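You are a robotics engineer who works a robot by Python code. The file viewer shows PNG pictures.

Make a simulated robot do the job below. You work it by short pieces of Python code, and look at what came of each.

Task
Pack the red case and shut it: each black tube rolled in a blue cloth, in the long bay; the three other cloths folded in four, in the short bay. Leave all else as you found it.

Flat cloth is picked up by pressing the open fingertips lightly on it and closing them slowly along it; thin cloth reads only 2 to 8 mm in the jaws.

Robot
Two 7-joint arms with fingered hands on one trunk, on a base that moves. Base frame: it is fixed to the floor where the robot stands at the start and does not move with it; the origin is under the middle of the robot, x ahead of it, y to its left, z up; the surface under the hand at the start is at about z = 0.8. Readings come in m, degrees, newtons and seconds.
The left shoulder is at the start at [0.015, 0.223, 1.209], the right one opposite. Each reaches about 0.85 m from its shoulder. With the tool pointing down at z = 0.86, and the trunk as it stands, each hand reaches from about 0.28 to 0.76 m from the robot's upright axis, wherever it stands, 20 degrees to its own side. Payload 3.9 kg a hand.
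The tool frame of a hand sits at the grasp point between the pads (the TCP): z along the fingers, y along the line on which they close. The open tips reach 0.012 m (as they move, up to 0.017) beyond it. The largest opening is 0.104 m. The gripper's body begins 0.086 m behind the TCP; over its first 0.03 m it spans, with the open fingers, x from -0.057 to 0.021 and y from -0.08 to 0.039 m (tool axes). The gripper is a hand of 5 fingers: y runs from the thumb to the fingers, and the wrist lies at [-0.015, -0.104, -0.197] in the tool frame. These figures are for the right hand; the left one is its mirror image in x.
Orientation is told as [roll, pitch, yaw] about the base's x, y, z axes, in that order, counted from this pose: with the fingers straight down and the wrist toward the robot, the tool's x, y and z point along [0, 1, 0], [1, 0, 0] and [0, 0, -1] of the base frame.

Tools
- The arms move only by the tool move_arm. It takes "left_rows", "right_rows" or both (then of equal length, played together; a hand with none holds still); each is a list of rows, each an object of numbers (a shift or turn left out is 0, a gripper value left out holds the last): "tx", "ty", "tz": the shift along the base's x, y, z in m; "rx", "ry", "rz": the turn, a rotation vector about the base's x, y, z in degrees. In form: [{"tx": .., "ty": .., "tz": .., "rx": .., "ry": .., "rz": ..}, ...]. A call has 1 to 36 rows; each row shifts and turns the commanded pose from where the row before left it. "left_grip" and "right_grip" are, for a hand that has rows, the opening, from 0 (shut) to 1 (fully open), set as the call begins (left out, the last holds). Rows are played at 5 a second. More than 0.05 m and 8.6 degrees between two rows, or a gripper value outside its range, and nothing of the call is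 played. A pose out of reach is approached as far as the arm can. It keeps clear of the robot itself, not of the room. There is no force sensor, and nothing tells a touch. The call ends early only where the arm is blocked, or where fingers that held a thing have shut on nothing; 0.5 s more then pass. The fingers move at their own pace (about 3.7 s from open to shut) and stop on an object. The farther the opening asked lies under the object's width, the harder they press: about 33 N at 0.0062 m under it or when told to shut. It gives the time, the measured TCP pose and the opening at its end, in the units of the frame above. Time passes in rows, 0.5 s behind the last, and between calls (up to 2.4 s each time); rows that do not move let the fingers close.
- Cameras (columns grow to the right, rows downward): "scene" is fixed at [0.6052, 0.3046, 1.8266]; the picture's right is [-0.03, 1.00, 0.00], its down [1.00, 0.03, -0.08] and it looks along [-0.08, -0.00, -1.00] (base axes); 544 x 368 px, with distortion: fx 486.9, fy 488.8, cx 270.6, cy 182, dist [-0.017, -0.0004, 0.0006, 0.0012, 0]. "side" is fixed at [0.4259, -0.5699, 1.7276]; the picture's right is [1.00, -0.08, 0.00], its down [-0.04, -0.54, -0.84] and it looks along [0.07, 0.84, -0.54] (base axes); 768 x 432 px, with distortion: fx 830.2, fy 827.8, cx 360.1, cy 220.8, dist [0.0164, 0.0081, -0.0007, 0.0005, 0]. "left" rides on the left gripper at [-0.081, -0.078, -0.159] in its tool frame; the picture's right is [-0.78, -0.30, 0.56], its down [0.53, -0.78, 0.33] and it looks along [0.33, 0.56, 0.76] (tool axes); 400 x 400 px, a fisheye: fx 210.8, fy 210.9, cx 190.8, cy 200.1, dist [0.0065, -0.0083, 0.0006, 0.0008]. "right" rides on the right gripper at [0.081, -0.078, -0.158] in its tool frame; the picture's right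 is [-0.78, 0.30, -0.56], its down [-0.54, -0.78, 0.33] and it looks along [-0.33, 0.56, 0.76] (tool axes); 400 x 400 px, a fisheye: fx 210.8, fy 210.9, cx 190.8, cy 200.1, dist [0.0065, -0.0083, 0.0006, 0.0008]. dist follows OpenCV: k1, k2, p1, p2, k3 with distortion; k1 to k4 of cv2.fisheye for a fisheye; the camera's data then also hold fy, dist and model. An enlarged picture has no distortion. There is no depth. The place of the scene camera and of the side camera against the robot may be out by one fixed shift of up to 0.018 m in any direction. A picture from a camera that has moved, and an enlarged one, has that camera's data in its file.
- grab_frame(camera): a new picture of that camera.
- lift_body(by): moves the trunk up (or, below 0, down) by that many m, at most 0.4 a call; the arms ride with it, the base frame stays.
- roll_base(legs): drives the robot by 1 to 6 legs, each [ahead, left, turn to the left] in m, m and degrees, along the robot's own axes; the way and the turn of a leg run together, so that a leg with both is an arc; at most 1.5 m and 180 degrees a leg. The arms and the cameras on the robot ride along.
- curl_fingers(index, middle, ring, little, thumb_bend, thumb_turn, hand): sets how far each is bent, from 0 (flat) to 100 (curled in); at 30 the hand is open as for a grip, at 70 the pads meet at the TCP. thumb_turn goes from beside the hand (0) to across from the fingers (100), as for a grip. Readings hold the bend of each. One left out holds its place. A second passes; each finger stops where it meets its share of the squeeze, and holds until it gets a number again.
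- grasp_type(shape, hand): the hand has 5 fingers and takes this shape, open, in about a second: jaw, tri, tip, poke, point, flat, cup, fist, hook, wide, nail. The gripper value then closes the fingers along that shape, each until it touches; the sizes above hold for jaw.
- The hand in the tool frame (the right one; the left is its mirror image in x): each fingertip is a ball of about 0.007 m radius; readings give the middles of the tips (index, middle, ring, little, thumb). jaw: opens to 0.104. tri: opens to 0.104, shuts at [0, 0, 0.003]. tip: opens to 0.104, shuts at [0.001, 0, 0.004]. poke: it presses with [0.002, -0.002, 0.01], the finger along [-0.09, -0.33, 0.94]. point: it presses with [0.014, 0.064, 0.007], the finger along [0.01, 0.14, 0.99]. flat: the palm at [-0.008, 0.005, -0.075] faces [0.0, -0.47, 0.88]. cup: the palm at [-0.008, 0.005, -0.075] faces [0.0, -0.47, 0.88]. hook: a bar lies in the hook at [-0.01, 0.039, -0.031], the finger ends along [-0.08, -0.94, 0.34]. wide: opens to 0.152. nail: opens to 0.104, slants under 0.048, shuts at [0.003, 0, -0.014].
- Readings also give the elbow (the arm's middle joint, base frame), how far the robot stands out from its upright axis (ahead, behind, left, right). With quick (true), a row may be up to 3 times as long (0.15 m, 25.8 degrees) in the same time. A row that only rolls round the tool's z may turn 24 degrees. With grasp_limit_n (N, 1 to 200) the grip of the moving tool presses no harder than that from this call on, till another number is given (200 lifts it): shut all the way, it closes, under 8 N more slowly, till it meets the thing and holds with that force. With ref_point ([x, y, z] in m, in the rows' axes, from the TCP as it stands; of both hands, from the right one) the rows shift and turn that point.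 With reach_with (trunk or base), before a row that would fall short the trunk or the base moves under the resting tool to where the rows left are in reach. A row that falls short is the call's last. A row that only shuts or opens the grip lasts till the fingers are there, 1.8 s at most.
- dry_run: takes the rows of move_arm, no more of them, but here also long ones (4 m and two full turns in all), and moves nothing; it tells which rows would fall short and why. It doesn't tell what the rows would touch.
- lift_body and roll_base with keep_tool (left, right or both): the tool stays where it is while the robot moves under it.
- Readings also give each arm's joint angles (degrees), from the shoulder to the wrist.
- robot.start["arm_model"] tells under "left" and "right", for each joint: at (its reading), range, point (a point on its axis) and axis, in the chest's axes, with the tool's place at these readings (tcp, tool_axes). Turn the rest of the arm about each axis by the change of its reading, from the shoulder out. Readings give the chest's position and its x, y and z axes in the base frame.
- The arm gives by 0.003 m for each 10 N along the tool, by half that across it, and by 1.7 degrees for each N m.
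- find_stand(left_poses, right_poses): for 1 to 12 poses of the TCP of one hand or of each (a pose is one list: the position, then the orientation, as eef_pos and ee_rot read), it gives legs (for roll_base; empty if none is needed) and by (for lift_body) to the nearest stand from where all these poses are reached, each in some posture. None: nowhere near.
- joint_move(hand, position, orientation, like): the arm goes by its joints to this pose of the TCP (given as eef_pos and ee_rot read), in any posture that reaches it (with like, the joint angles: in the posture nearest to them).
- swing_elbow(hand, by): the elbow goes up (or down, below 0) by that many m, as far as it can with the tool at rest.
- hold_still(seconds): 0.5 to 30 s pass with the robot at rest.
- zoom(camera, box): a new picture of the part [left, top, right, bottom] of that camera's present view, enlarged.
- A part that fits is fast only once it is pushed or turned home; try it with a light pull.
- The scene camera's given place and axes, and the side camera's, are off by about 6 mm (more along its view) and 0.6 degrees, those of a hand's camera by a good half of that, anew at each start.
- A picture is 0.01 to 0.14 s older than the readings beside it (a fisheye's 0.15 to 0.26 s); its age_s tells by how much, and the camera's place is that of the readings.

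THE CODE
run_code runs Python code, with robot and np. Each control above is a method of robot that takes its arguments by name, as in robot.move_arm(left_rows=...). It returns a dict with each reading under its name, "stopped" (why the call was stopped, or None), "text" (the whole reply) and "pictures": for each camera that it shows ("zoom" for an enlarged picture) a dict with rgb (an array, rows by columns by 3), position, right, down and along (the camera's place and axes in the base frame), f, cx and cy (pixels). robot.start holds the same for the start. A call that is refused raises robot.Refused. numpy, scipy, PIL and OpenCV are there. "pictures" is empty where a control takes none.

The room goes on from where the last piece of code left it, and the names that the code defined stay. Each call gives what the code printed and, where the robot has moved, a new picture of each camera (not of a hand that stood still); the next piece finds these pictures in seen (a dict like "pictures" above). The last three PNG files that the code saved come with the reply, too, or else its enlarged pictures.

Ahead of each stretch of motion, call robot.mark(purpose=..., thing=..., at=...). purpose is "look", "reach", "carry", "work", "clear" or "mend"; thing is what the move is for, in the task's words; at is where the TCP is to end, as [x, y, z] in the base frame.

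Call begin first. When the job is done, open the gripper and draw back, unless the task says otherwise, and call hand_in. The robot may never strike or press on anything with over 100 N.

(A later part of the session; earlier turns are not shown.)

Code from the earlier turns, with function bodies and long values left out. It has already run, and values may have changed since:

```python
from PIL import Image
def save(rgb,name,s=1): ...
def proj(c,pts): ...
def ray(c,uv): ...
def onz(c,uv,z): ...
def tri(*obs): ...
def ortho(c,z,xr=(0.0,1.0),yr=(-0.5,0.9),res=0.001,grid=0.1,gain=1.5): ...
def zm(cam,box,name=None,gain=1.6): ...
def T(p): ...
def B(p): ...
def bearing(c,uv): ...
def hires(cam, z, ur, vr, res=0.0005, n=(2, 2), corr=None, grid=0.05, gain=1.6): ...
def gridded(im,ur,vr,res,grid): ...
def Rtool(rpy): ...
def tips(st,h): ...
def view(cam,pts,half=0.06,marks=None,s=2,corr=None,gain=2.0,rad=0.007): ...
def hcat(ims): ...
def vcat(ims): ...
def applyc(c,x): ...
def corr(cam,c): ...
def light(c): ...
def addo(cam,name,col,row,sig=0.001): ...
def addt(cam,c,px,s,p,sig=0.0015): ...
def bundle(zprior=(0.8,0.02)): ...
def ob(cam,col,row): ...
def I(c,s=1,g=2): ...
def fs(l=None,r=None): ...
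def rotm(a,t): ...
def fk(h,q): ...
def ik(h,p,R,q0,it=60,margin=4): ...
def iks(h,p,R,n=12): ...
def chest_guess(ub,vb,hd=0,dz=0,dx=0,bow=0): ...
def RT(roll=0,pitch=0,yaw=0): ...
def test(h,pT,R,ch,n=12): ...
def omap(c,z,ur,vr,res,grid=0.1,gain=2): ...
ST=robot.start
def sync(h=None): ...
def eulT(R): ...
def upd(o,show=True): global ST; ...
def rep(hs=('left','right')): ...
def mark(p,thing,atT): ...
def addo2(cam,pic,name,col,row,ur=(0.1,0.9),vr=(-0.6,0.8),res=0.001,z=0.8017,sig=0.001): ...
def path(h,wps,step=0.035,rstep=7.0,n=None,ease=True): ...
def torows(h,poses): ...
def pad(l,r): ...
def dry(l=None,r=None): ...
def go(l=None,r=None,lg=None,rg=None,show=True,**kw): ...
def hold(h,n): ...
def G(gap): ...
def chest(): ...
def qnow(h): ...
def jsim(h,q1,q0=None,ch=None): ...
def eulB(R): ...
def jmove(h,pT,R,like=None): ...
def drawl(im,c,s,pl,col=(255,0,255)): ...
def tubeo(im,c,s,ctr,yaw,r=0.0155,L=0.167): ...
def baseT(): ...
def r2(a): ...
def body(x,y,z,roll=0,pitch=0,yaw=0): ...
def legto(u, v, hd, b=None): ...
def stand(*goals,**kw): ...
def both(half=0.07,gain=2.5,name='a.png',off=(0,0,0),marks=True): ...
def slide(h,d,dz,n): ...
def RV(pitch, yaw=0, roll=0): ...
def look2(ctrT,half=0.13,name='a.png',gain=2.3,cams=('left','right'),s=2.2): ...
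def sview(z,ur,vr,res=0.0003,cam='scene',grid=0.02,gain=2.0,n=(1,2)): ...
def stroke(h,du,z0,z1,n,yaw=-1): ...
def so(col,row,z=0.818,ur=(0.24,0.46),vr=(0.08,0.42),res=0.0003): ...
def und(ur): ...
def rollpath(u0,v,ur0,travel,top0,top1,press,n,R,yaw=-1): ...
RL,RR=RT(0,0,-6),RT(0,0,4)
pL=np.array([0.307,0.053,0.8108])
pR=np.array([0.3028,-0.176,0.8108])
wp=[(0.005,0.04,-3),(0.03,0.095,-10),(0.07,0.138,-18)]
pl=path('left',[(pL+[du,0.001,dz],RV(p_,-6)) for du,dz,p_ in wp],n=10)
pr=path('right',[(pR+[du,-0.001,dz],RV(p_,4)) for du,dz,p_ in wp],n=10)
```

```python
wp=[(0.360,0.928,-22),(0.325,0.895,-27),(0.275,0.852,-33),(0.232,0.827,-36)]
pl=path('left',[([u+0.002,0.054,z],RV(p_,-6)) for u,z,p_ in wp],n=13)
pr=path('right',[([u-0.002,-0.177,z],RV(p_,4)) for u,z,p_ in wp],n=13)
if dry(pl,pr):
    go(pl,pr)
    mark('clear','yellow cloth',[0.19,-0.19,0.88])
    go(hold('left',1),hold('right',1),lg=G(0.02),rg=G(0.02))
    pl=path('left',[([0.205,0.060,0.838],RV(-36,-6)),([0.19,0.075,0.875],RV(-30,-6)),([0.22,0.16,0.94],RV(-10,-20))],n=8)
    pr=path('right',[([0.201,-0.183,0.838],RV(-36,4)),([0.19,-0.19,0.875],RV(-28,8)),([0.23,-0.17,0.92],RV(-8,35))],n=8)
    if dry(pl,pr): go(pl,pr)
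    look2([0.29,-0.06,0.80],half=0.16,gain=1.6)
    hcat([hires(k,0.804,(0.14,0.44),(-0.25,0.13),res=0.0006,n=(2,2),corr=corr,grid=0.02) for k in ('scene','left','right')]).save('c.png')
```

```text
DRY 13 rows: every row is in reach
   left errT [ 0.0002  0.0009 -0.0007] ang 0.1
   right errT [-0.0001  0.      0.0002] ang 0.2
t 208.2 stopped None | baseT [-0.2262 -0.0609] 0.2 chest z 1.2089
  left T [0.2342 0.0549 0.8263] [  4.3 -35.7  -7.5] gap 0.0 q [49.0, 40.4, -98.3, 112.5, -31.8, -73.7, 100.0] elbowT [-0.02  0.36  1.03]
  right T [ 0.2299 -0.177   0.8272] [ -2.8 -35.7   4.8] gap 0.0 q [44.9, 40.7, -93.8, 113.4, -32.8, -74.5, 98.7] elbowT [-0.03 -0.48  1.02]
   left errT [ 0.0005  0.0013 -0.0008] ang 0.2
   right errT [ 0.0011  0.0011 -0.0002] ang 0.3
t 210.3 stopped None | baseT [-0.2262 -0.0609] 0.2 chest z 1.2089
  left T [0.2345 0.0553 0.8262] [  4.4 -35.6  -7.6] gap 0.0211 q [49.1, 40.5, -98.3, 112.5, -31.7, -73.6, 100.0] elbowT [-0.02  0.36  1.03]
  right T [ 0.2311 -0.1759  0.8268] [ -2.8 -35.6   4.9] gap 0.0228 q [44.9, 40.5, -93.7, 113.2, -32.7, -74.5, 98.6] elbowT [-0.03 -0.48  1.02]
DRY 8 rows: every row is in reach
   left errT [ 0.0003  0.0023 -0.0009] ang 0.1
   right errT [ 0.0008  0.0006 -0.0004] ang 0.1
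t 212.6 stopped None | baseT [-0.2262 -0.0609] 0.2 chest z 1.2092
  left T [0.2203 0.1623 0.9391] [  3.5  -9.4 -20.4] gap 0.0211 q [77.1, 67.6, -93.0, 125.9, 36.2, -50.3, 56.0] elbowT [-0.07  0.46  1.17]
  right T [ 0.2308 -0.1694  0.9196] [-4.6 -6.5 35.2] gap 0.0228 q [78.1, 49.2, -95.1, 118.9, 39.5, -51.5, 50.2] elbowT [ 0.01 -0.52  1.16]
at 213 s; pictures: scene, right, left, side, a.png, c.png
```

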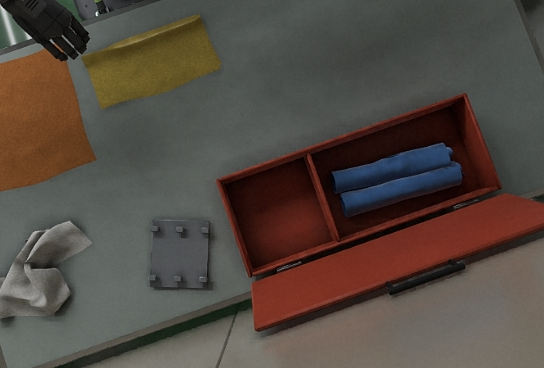

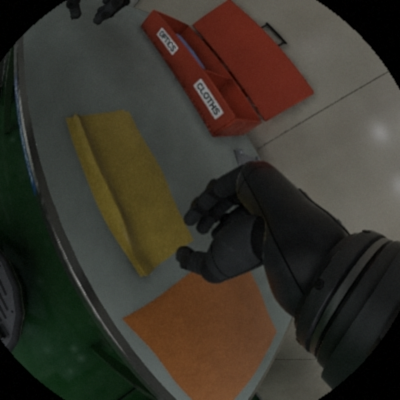

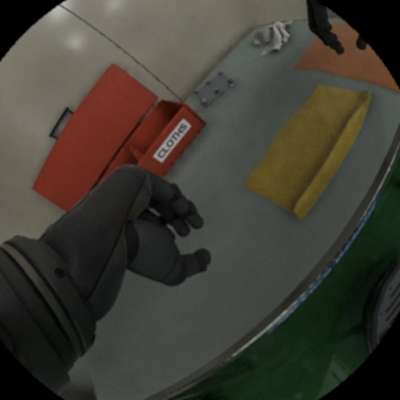

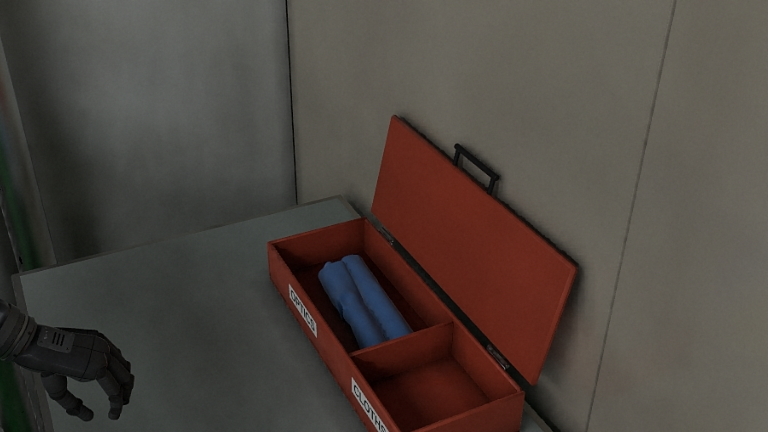

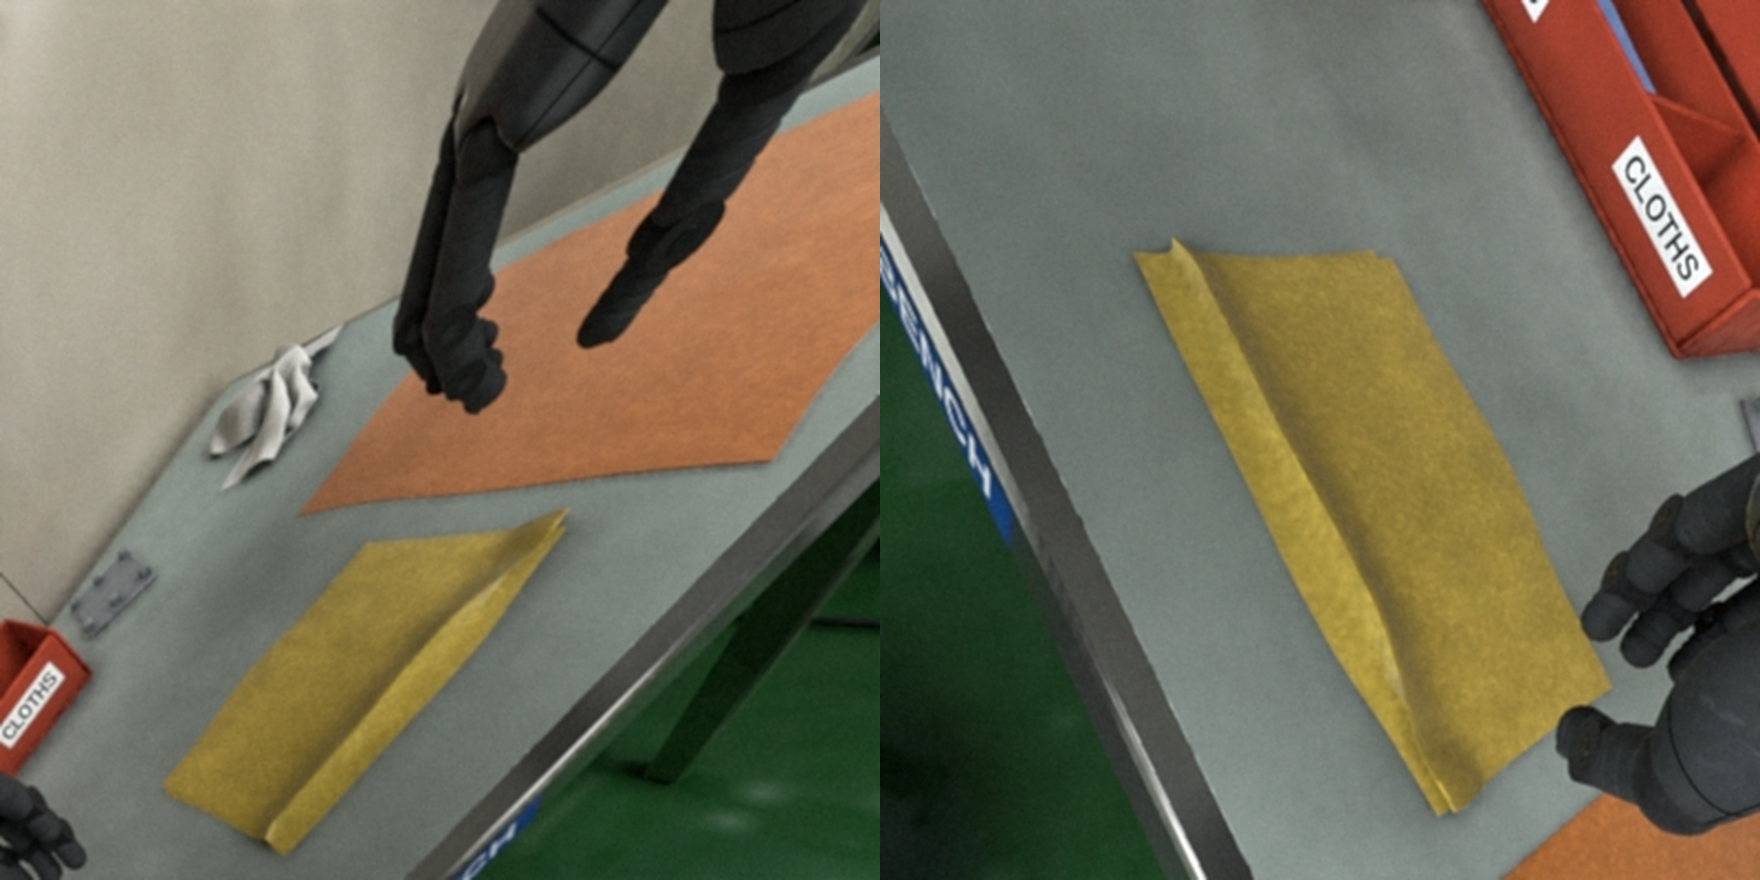

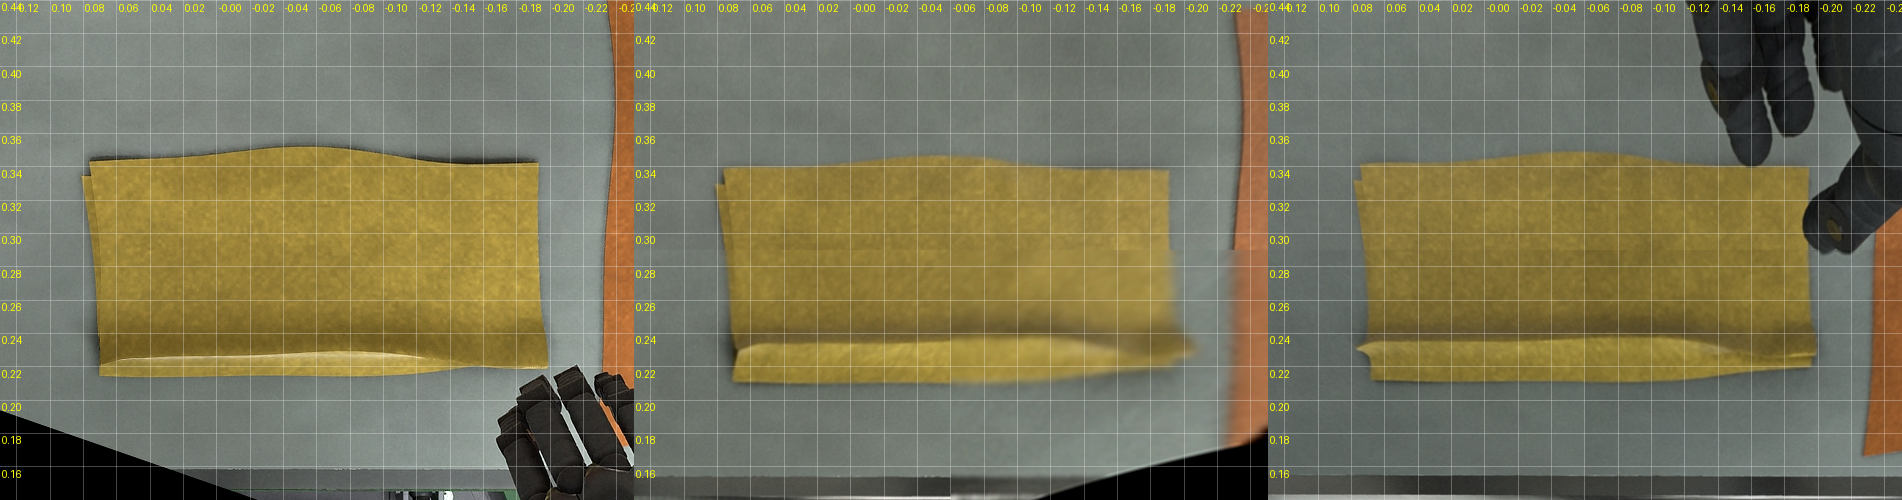

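```python
mark('reach','yellow cloth',[0.279,-0.059,0.8115])
R9=RT(0,0,89);p2=np.array([0.279,-0.059,0.8115])
pr=path('right',[(p2+[-0.005,-0.02,0.06],RT(0,0,78)),(p2+[0,0,0.012],R9)],n=11)+[(B(p2+[0,0,0.003]),R9),(B(p2),R9)]
if dry(r=pr):
    go(r=pr,rg=G(0.05));print(T(tips(ST,'right')))
    mark('work','yellow cloth',p2+[0,0,0.14])
    go(r=hold('right',1),rg=0);go(r=hold('right',1));print(T(tips(ST,'right')),ST['right_bend'])
    look2([0.28,-0.06,0.81],half=0.13,gain=1.6)
    hcat([hires(k,0.804,(0.16,0.40),(-0.22,0.10),res=0.0005,n=(2,2),corr=corr,grid=0.02) for k in ('scene','left')]).save('c.png')
```

```text
DRY 13 rows: every row is in reach
   right errT [0.0012 0.002  0.001 ] ang 0.2
t 215.6 stopped None | baseT [-0.2262 -0.0609] 0.2 chest z 1.2093
  right T [ 0.2802 -0.057   0.8125] [ 0.2  0.  88.9] gap 0.0493 q [71.4, 18.3, -93.5, 64.4, 108.4, -48.1, -56.2] elbowT [ 0.09 -0.37  1.1 ]
[[ 0.275  -0.0244  0.8087]
 [ 0.292  -0.0257  0.8094]
 [ 0.3091 -0.0244  0.8126]
 [ 0.3239 -0.0231  0.8243]
 [ 0.2795 -0.0906  0.8104]]
   right errT [0.0028 0.0019 0.0026] ang 0.2
t 218.6 stopped None | baseT [-0.2262 -0.0609] 0.2 chest z 1.2092
  right T [ 0.2818 -0.0571  0.8141] [-0.1 -0.1 88.9] gap 0.0 q [71.5, 18.3, -93.3, 64.3, 108.4, -48.1, -56.3] elbowT [ 0.09 -0.37  1.1 ]
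   right errT [0.0029 0.0022 0.0029] ang 0.2
t 219.2 stopped None | baseT [-0.2262 -0.0609] 0.2 chest z 1.2092
  right T [ 0.2819 -0.0568  0.8144] [-0.1 -0.1 88.9] gap 0.0 q [71.5, 18.4, -93.3, 64.5, 108.4, -48.0, -56.3] elbowT [ 0.09 -0.37  1.1 ]
[[ 0.2754 -0.0521  0.81  ]
 [ 0.2881 -0.0521  0.8113]
 [ 0.3097 -0.0572  0.8154]
 [ 0.324  -0.0552  0.828 ]
 [ 0.2806 -0.0669  0.8115]] [70.0, 71.0, 72.0, 72.0, 69.0, 100.0]
at 219 s; pictures: scene, right, side, a.png, c.png
```

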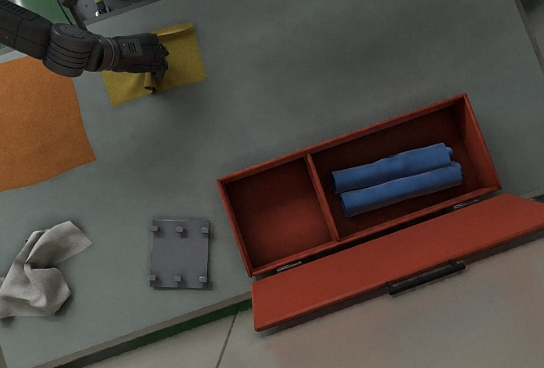

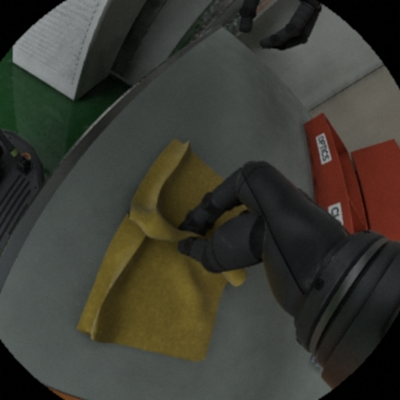

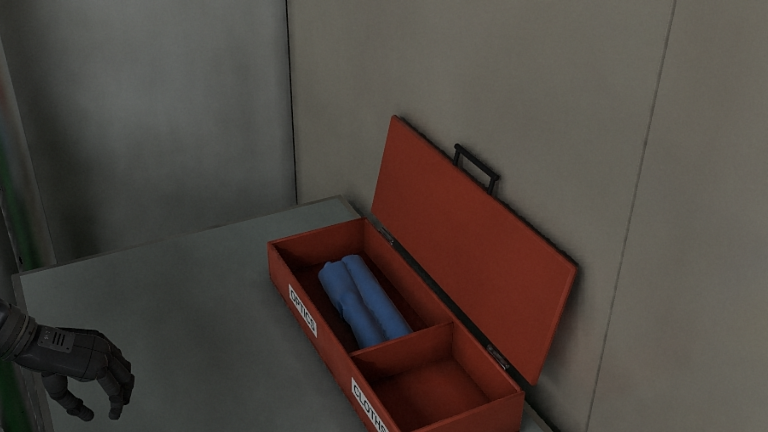

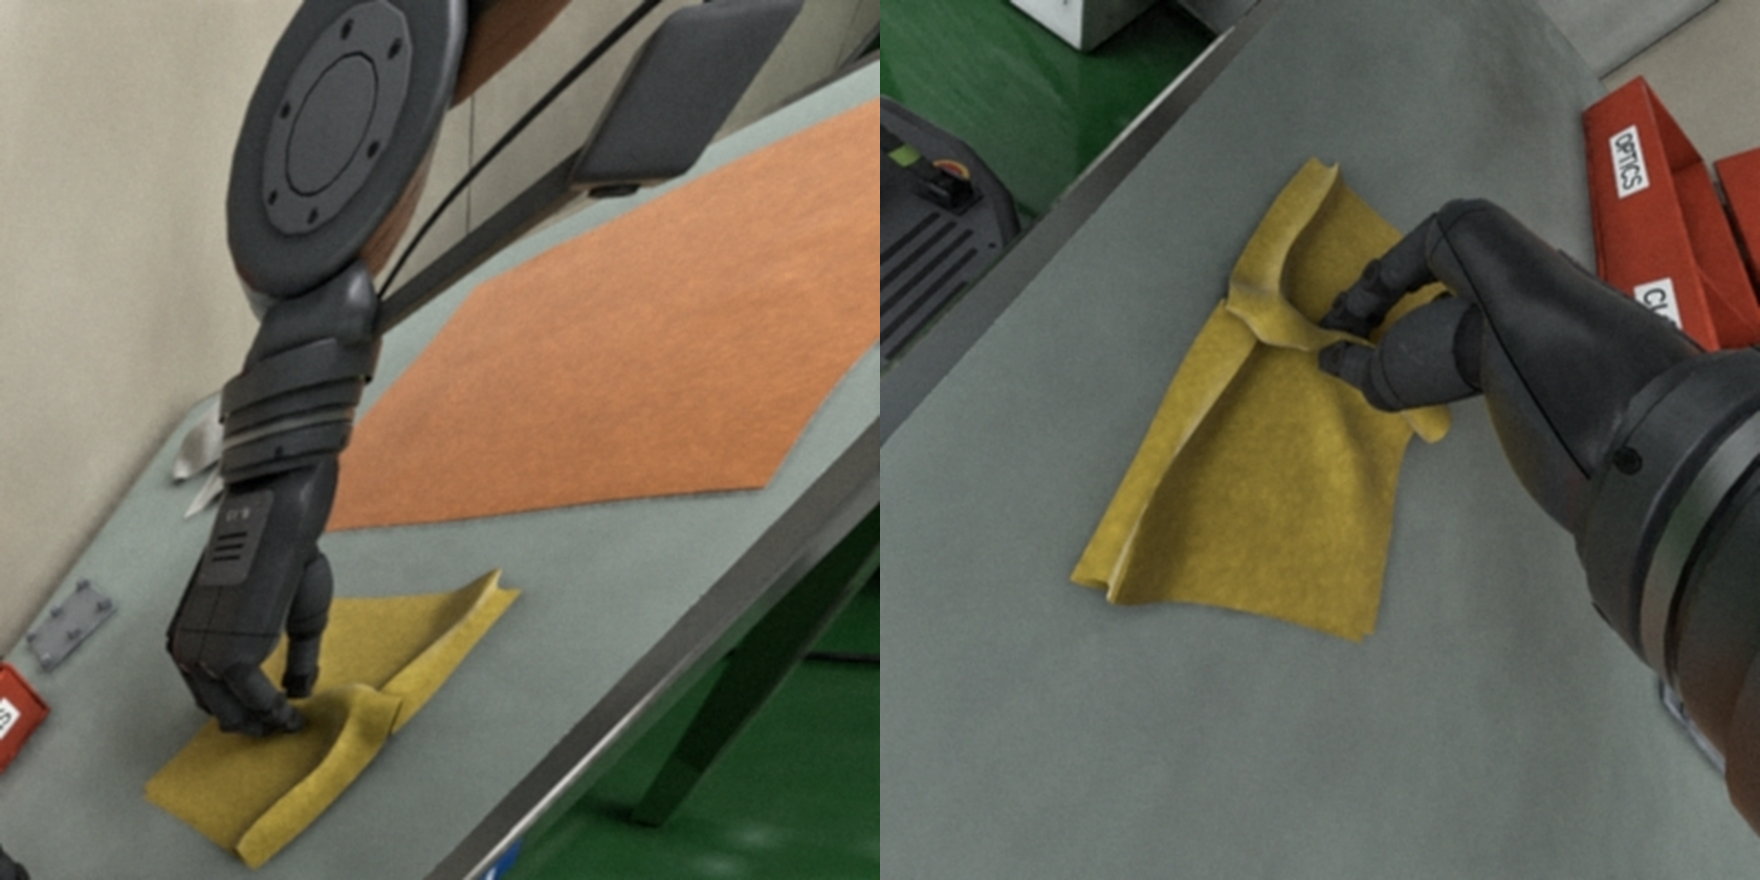

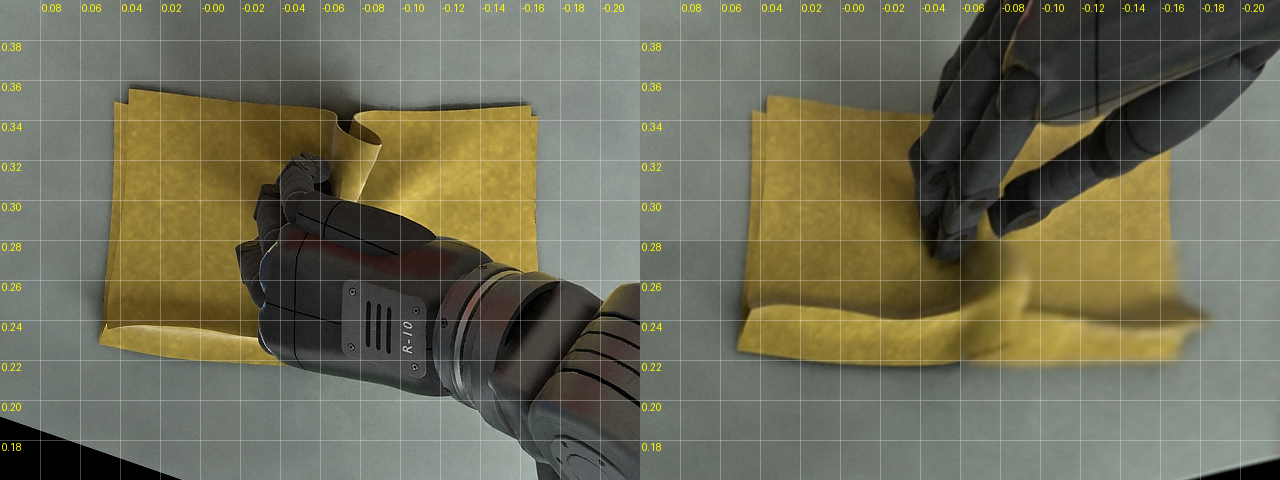

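```python
pr=path('right',[(p2+[0,0,0.05],R9),(p2+[0.01,0,0.145],R9)],n=9)
if dry(r=pr):
    go(r=pr)
    look2([0.29,-0.06,0.89],half=0.12,gain=1.8)
    look2([0.29,-0.06,0.89],half=0.12,gain=1.8,cams=('scene',),name='c.png')
```

```text
DRY 9 rows: every row is in reach
   right errT [ 0.0007  0.0009 -0.0007] ang 0.2
t 222.2 stopped None | baseT [-0.2262 -0.0609] 0.2 chest z 1.2099
  right T [ 0.2897 -0.0581  0.9558] [ 0.1  0.1 88.9] gap 0.0 q [85.2, 22.2, -90.5, 73.5, 111.1, -57.7, -45.6] elbowT [ 0.1  -0.39  1.18]
at 223 s; pictures: scene, right, side, a.png, c.png
```

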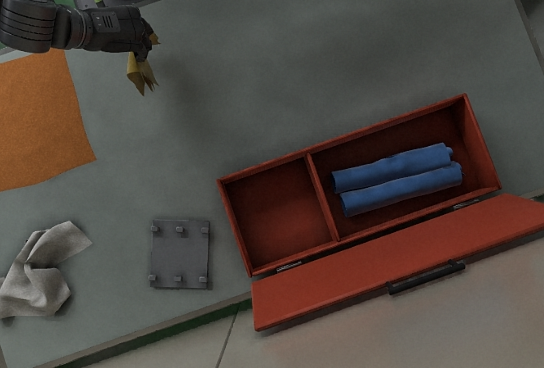

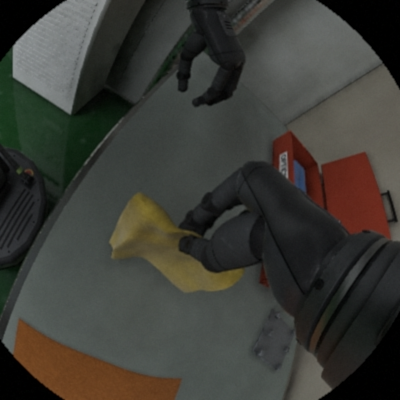

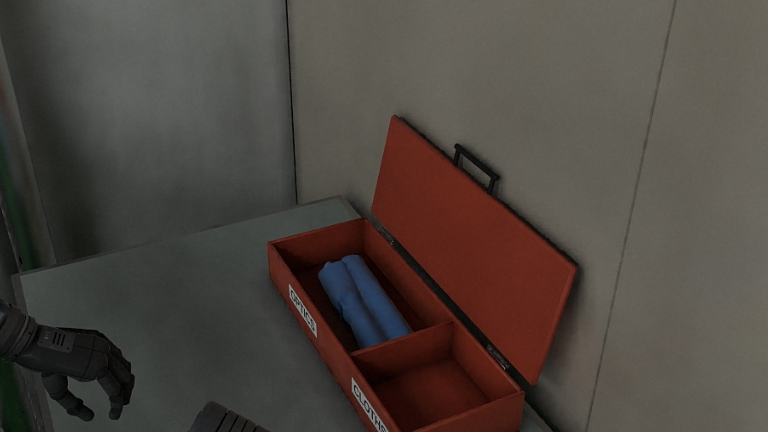

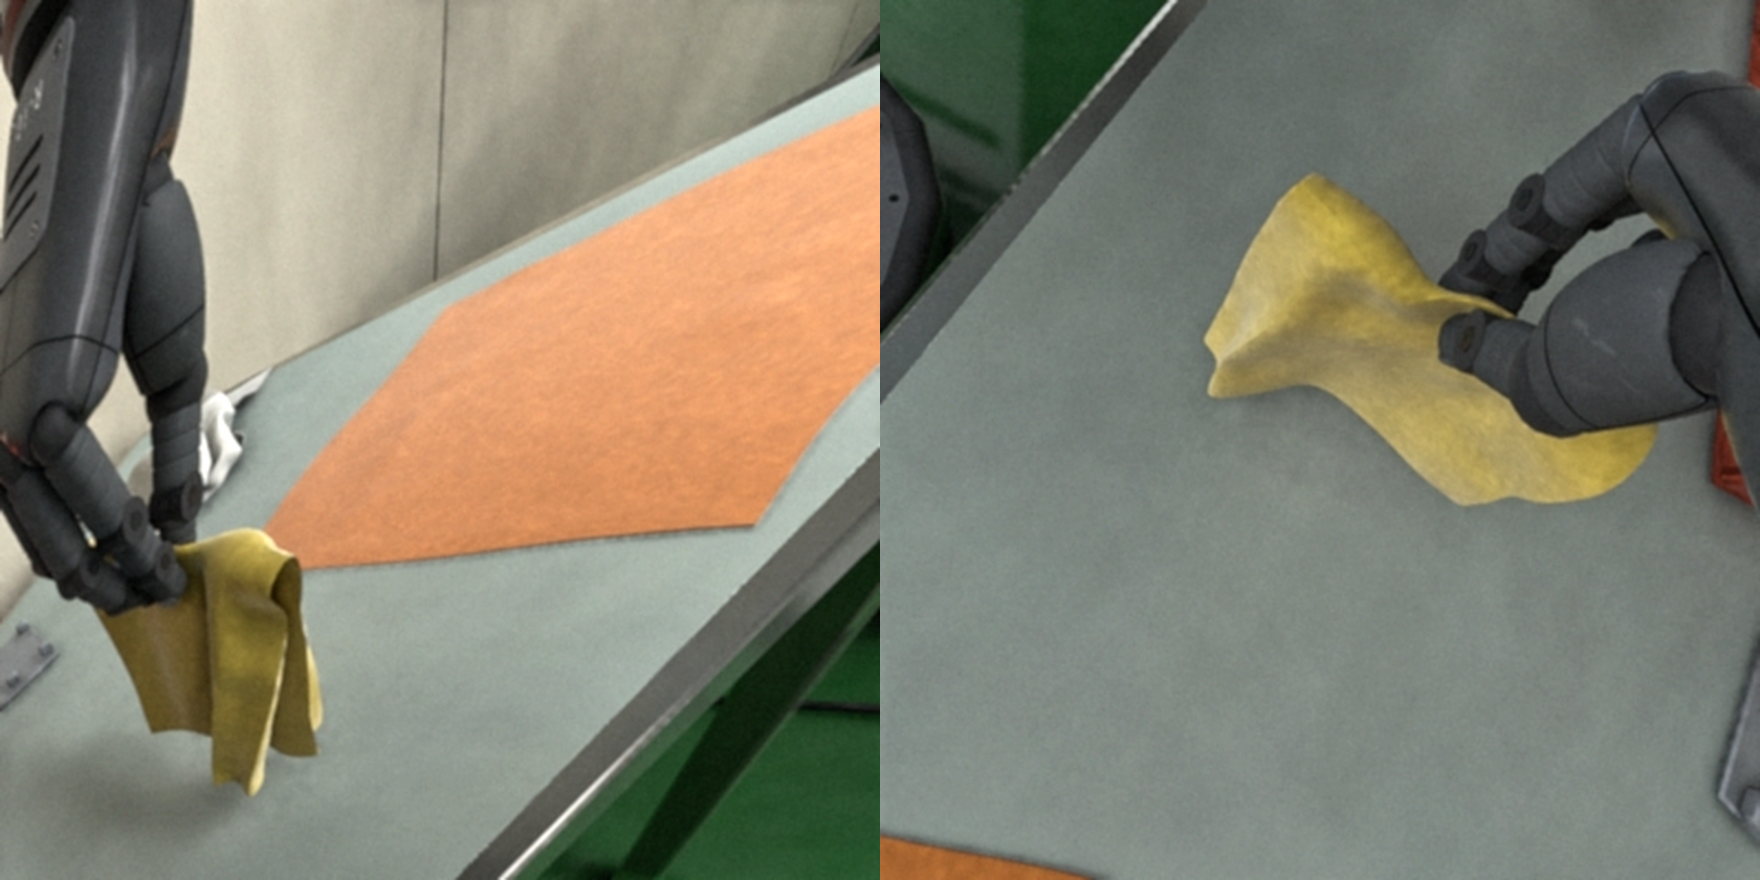

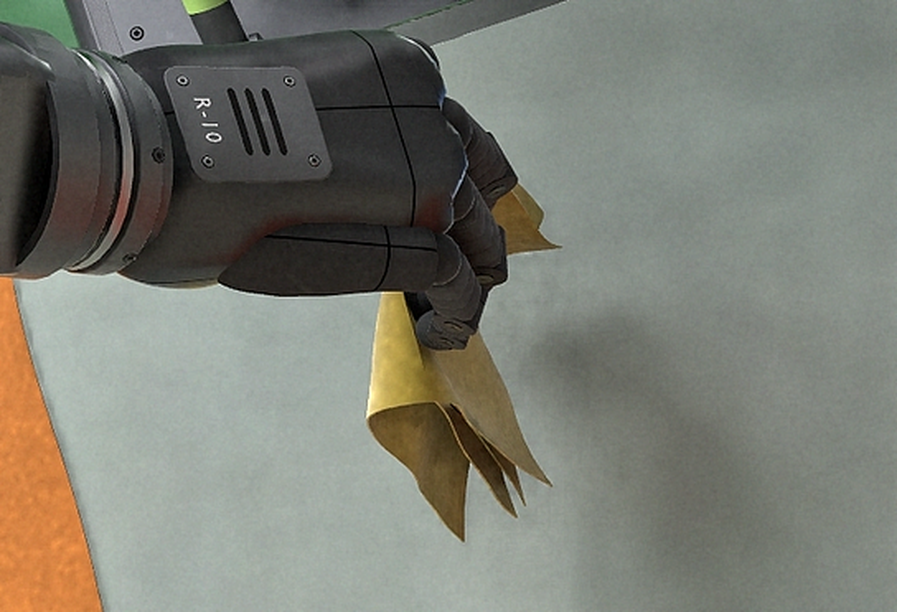

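```python
mark('carry','yellow cloth',[0.705,0.09,0.836])
pr=path('right',[body(0.53,-0.19,1.035,0,0,-21)],n=20)
if dry(r=pr):
    go(r=pr)
    stand((-0.012,0.10,21))
    Ry=RT(0,0,0)
    pr=path('right',[([0.607,0.09,1.03],Ry),([0.612,0.09,0.985],Ry)],step=0.02)
    lay=[(B([0.61,0.09,0.94]),Ry),(B([0.64,0.09,0.92]),Ry),(B([0.675,0.09,0.885]),Ry),(B([0.695,0.09,0.855]),RV(3)),(B([0.705,0.09,0.836]),RV(5))]
    if dry(r=pr+lay): go(r=pr)
    look2([0.62,0.09,0.91],half=0.13,gain=1.8,cams=('side','left'));sview(0.87,(0.54,0.80),(-0.04,0.22),n=(1,1)).save('c.png')
```

```text
DRY 20 rows: every row is in reach
   right errT [ 0.0006  0.0005 -0.0004] ang 0.2
t 227.9 stopped None | baseT [-0.2262 -0.0609] 0.2 chest z 1.2091
  right T [ 0.3051 -0.2486  1.0346] [ -0.1   0.  -21. ] gap 0.0 q [105.8, 40.6, -105.0, 104.8, 62.1, -79.8, 89.3] elbowT [ 0.04 -0.48  1.27]
t 230.4 stopped None | baseT [-0.0146  0.0976] 21.0 chest z 1.2092
  left T [0.3246 0.4665 0.9381] [ 3.4 -9.3  0.5] gap 0.0211 q [78.1, 67.4, -94.2, 125.9, 36.0, -50.2, 56.7] elbowT [-0.06  0.64  1.18]
  right T [0.5493 0.1126 1.0338] [-0.3  0.1 -0.1] gap 0.0 q [105.8, 40.6, -105.0, 104.7, 62.1, -79.8, 89.2] elbowT [ 0.39 -0.2   1.27]
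DRY 12 rows: every row is in reach
   right errT [-0.0013 -0.0012  0.0004] ang 0.3
t 232.6 stopped None | baseT [-0.0147  0.0977] 21.0 chest z 1.2085
  right T [0.6107 0.0888 0.9854] [ 0.3  0.  -0.1] gap 0.0 q [100.1, 41.5, -107.4, 93.3, 58.7, -69.2, 82.3] elbowT [ 0.39 -0.2   1.24]
at 233 s; pictures: scene, right, left, side, a.png, c.png
```

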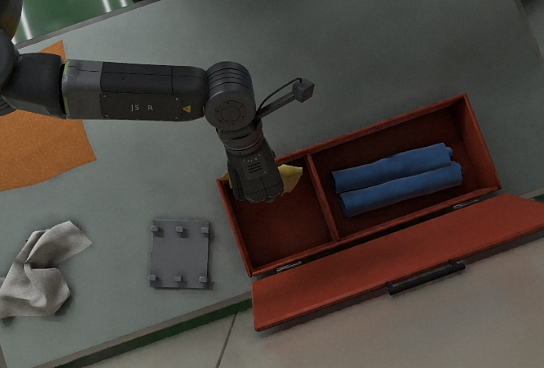

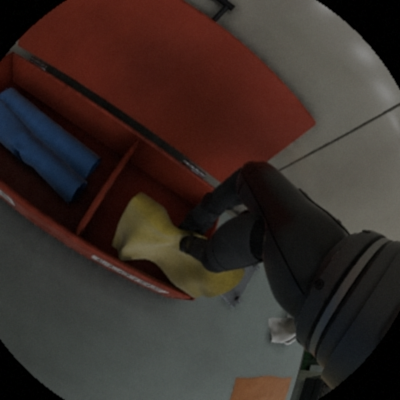

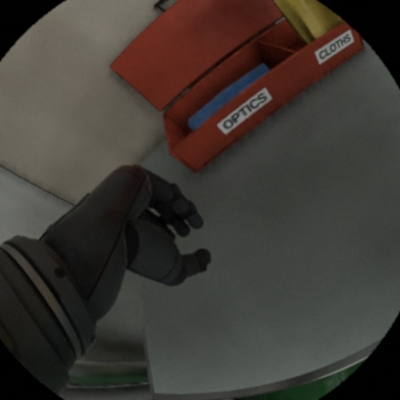

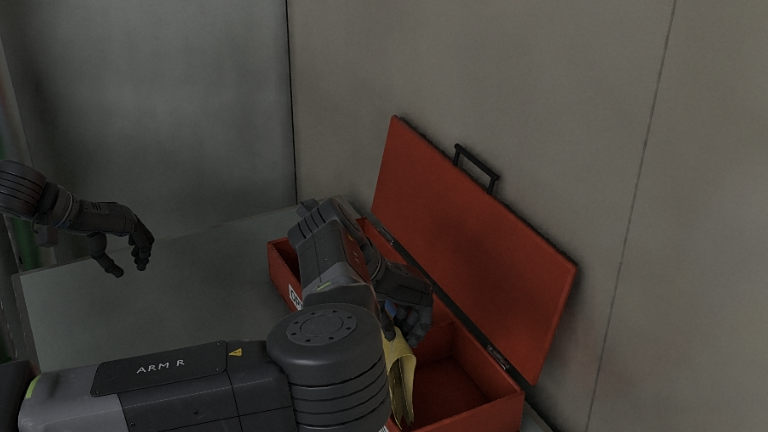

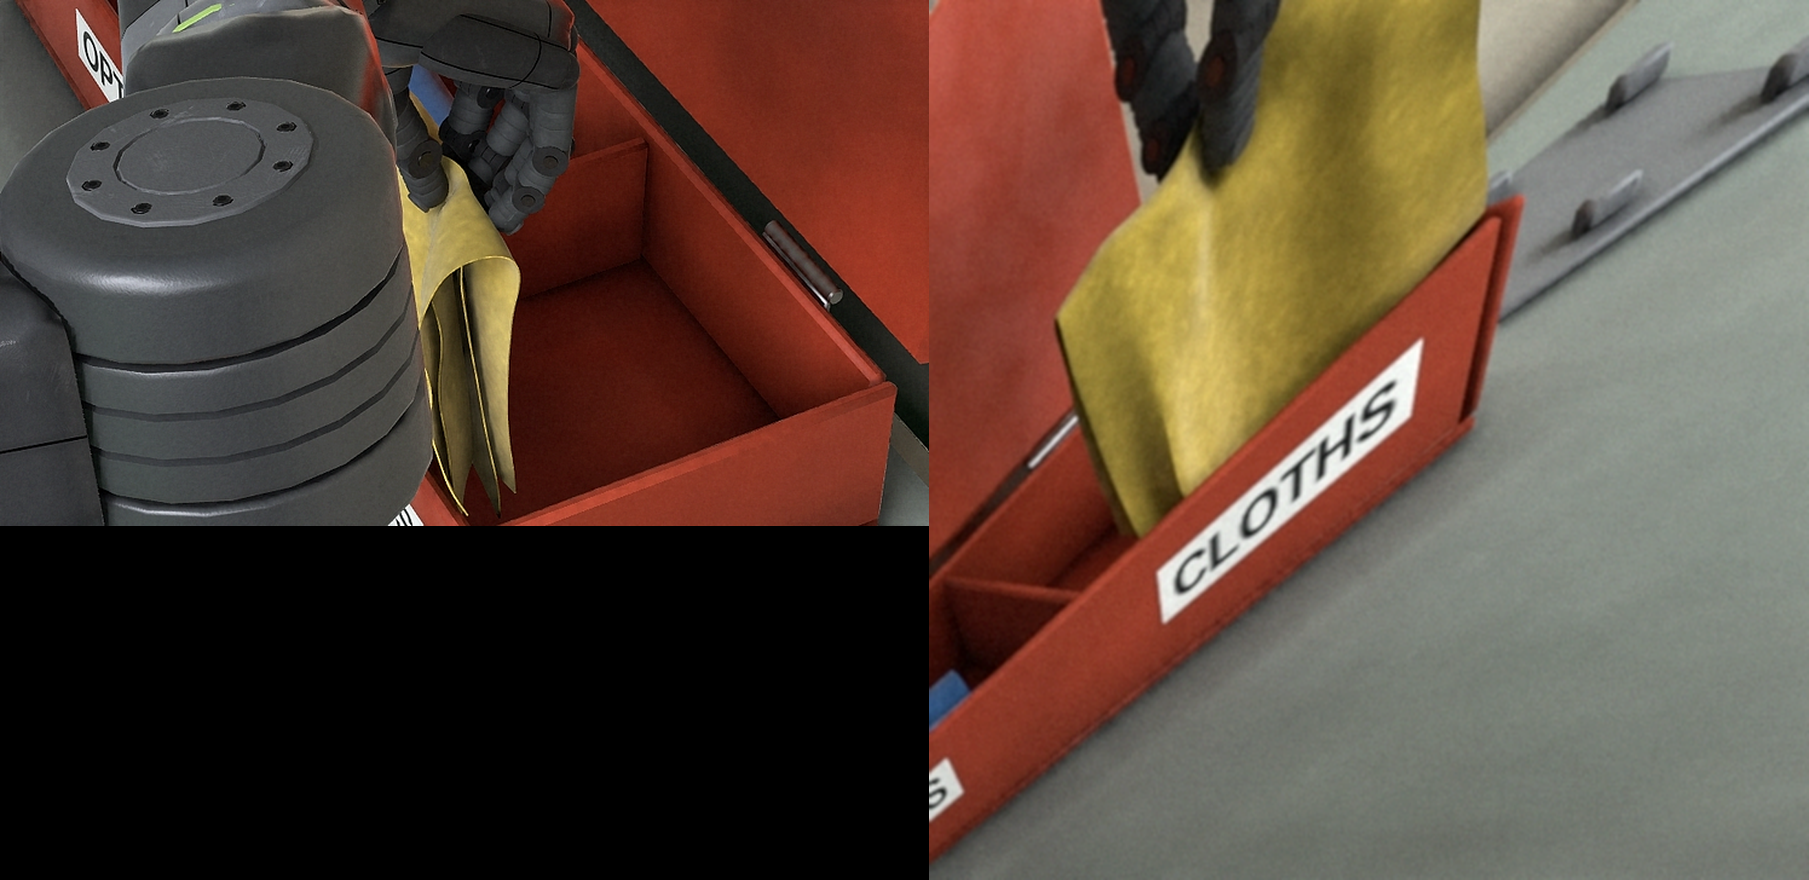

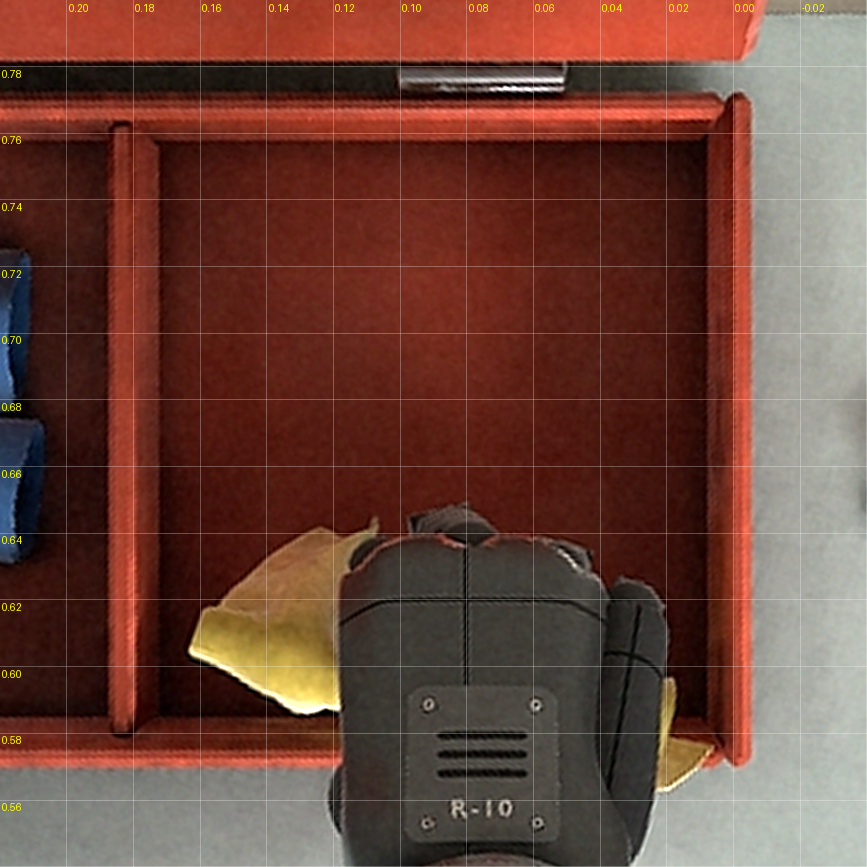

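```python
Ry=RT(0,0,10)
wp=[(0.611,0.948),(0.624,0.932),(0.648,0.912),(0.675,0.885),(0.694,0.858),(0.704,0.836)]
pr=path('right',[([u,0.094,z],Ry) for u,z in wp],n=15)
if dry(r=pr):
    go(r=pr)
    look2([0.66,0.09,0.83],half=0.11,gain=2.2,cams=('side','right'));sview(0.815,(0.54,0.80),(-0.04,0.22),n=(1,1)).save('c.png')
```

```text
DRY 15 rows: every row is in reach
   right errT [-0.0011 -0.0011  0.0007] ang 0.2
t 236.5 stopped None | baseT [-0.0147  0.0977] 21.0 chest z 1.2094
  right T [0.7029 0.0929 0.8367] [ 0.2  0.1 10. ] gap 0.0 q [81.3, 29.5, -107.5, 56.2, 61.5, -41.2, 58.9] elbowT [ 0.4  -0.14  1.15]
at 237 s; pictures: scene, right, side, a.png, c.png
```

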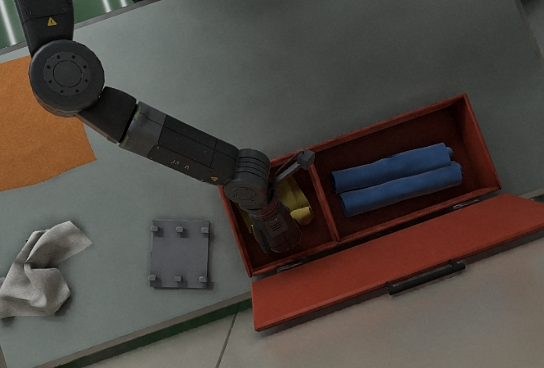

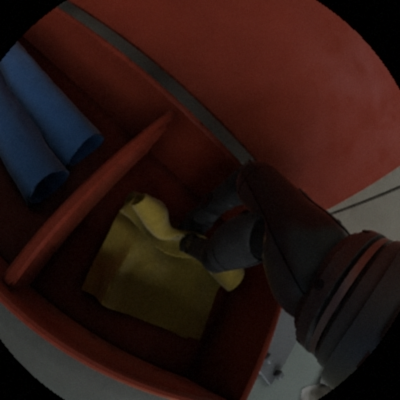

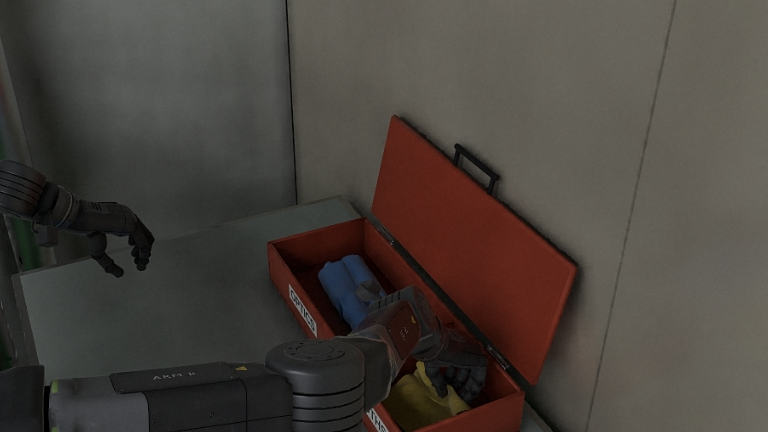

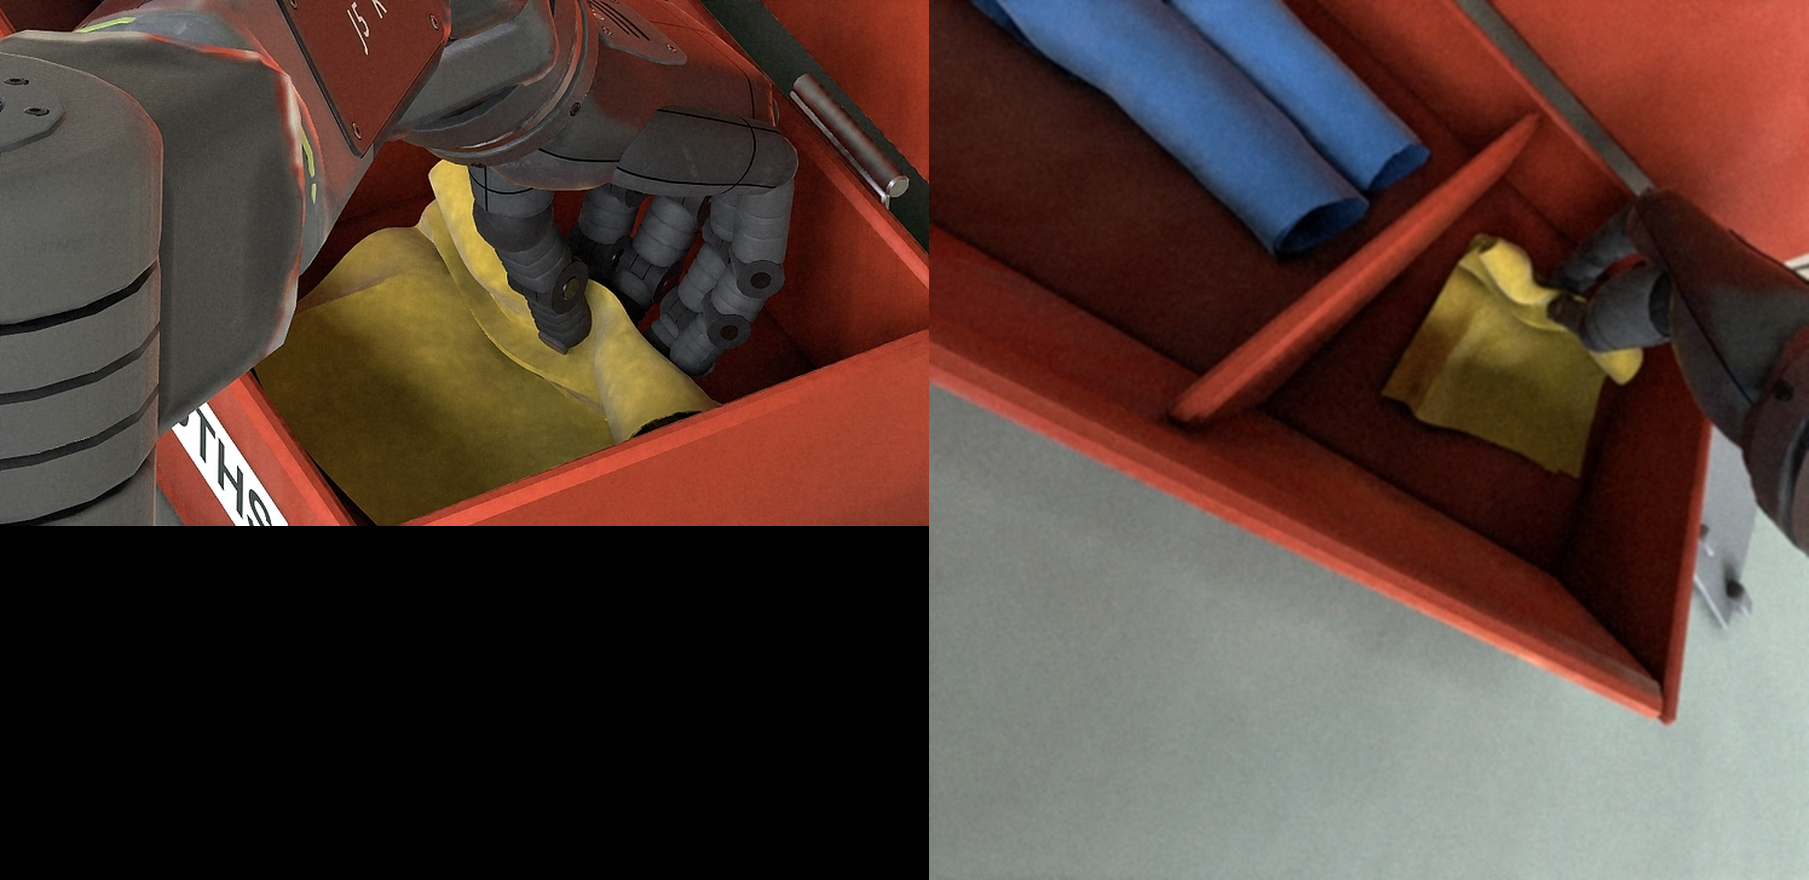

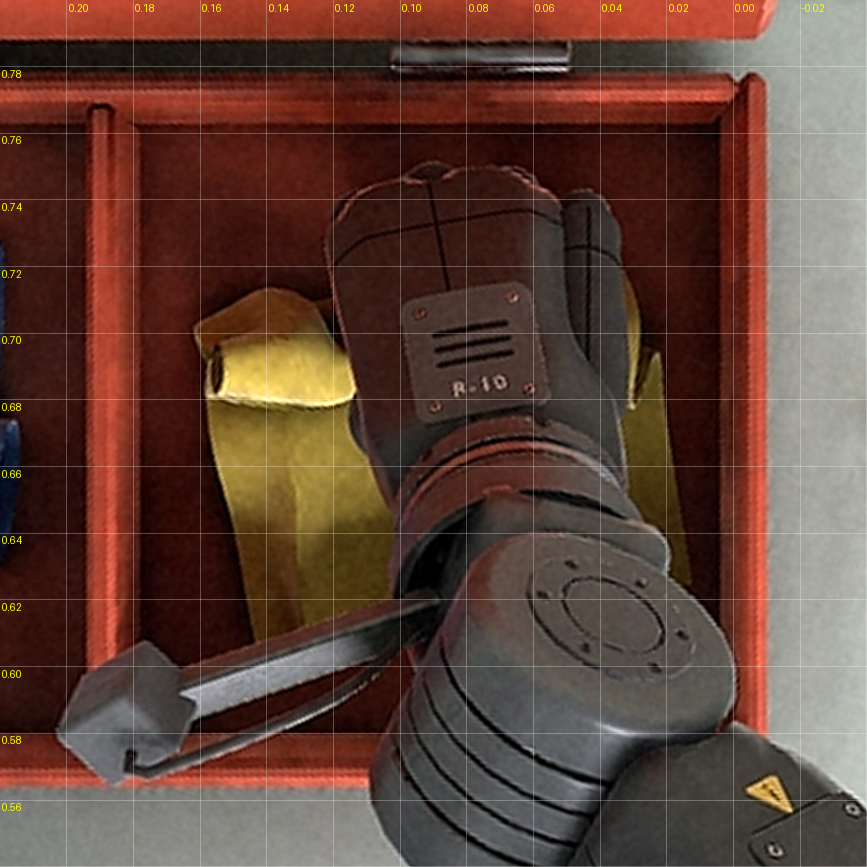

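```python
rep()
```

```text
t 236.5 stopped None | baseT [-0.0147  0.0977] 21.0 chest z 1.2094
  left T [0.3238 0.4657 0.9388] [ 3.5 -9.4  0.5] gap 0.0211 q [78.1, 67.5, -94.2, 126.0, 35.9, -50.2, 56.7] elbowT [-0.06  0.64  1.18]
  right T [0.7029 0.0929 0.8367] [ 0.2  0.1 10. ] gap 0.0 q [81.3, 29.5, -107.5, 56.2, 61.5, -41.2, 58.9] elbowT [ 0.4  -0.14  1.15]
at 237 s; pictures: none, as the robot has not moved
```

```python
look2([0.67,0.09,0.82],0.13,'a.png',gain=2.0,cams=('scene','right','side'),s=1.6)
print(Image.open('a.png').size)
for c in ('scene',):
    Image.fromarray(np.clip(robot.grab_frame(camera=c)['pictures'][c]['rgb']*1.5,0,255).astype('uint8')).resize((1360,920),Image.LANCZOS).save('b.png')
```

```text
(1967, 640)
at 237 s; pictures: a.png, b.png
```

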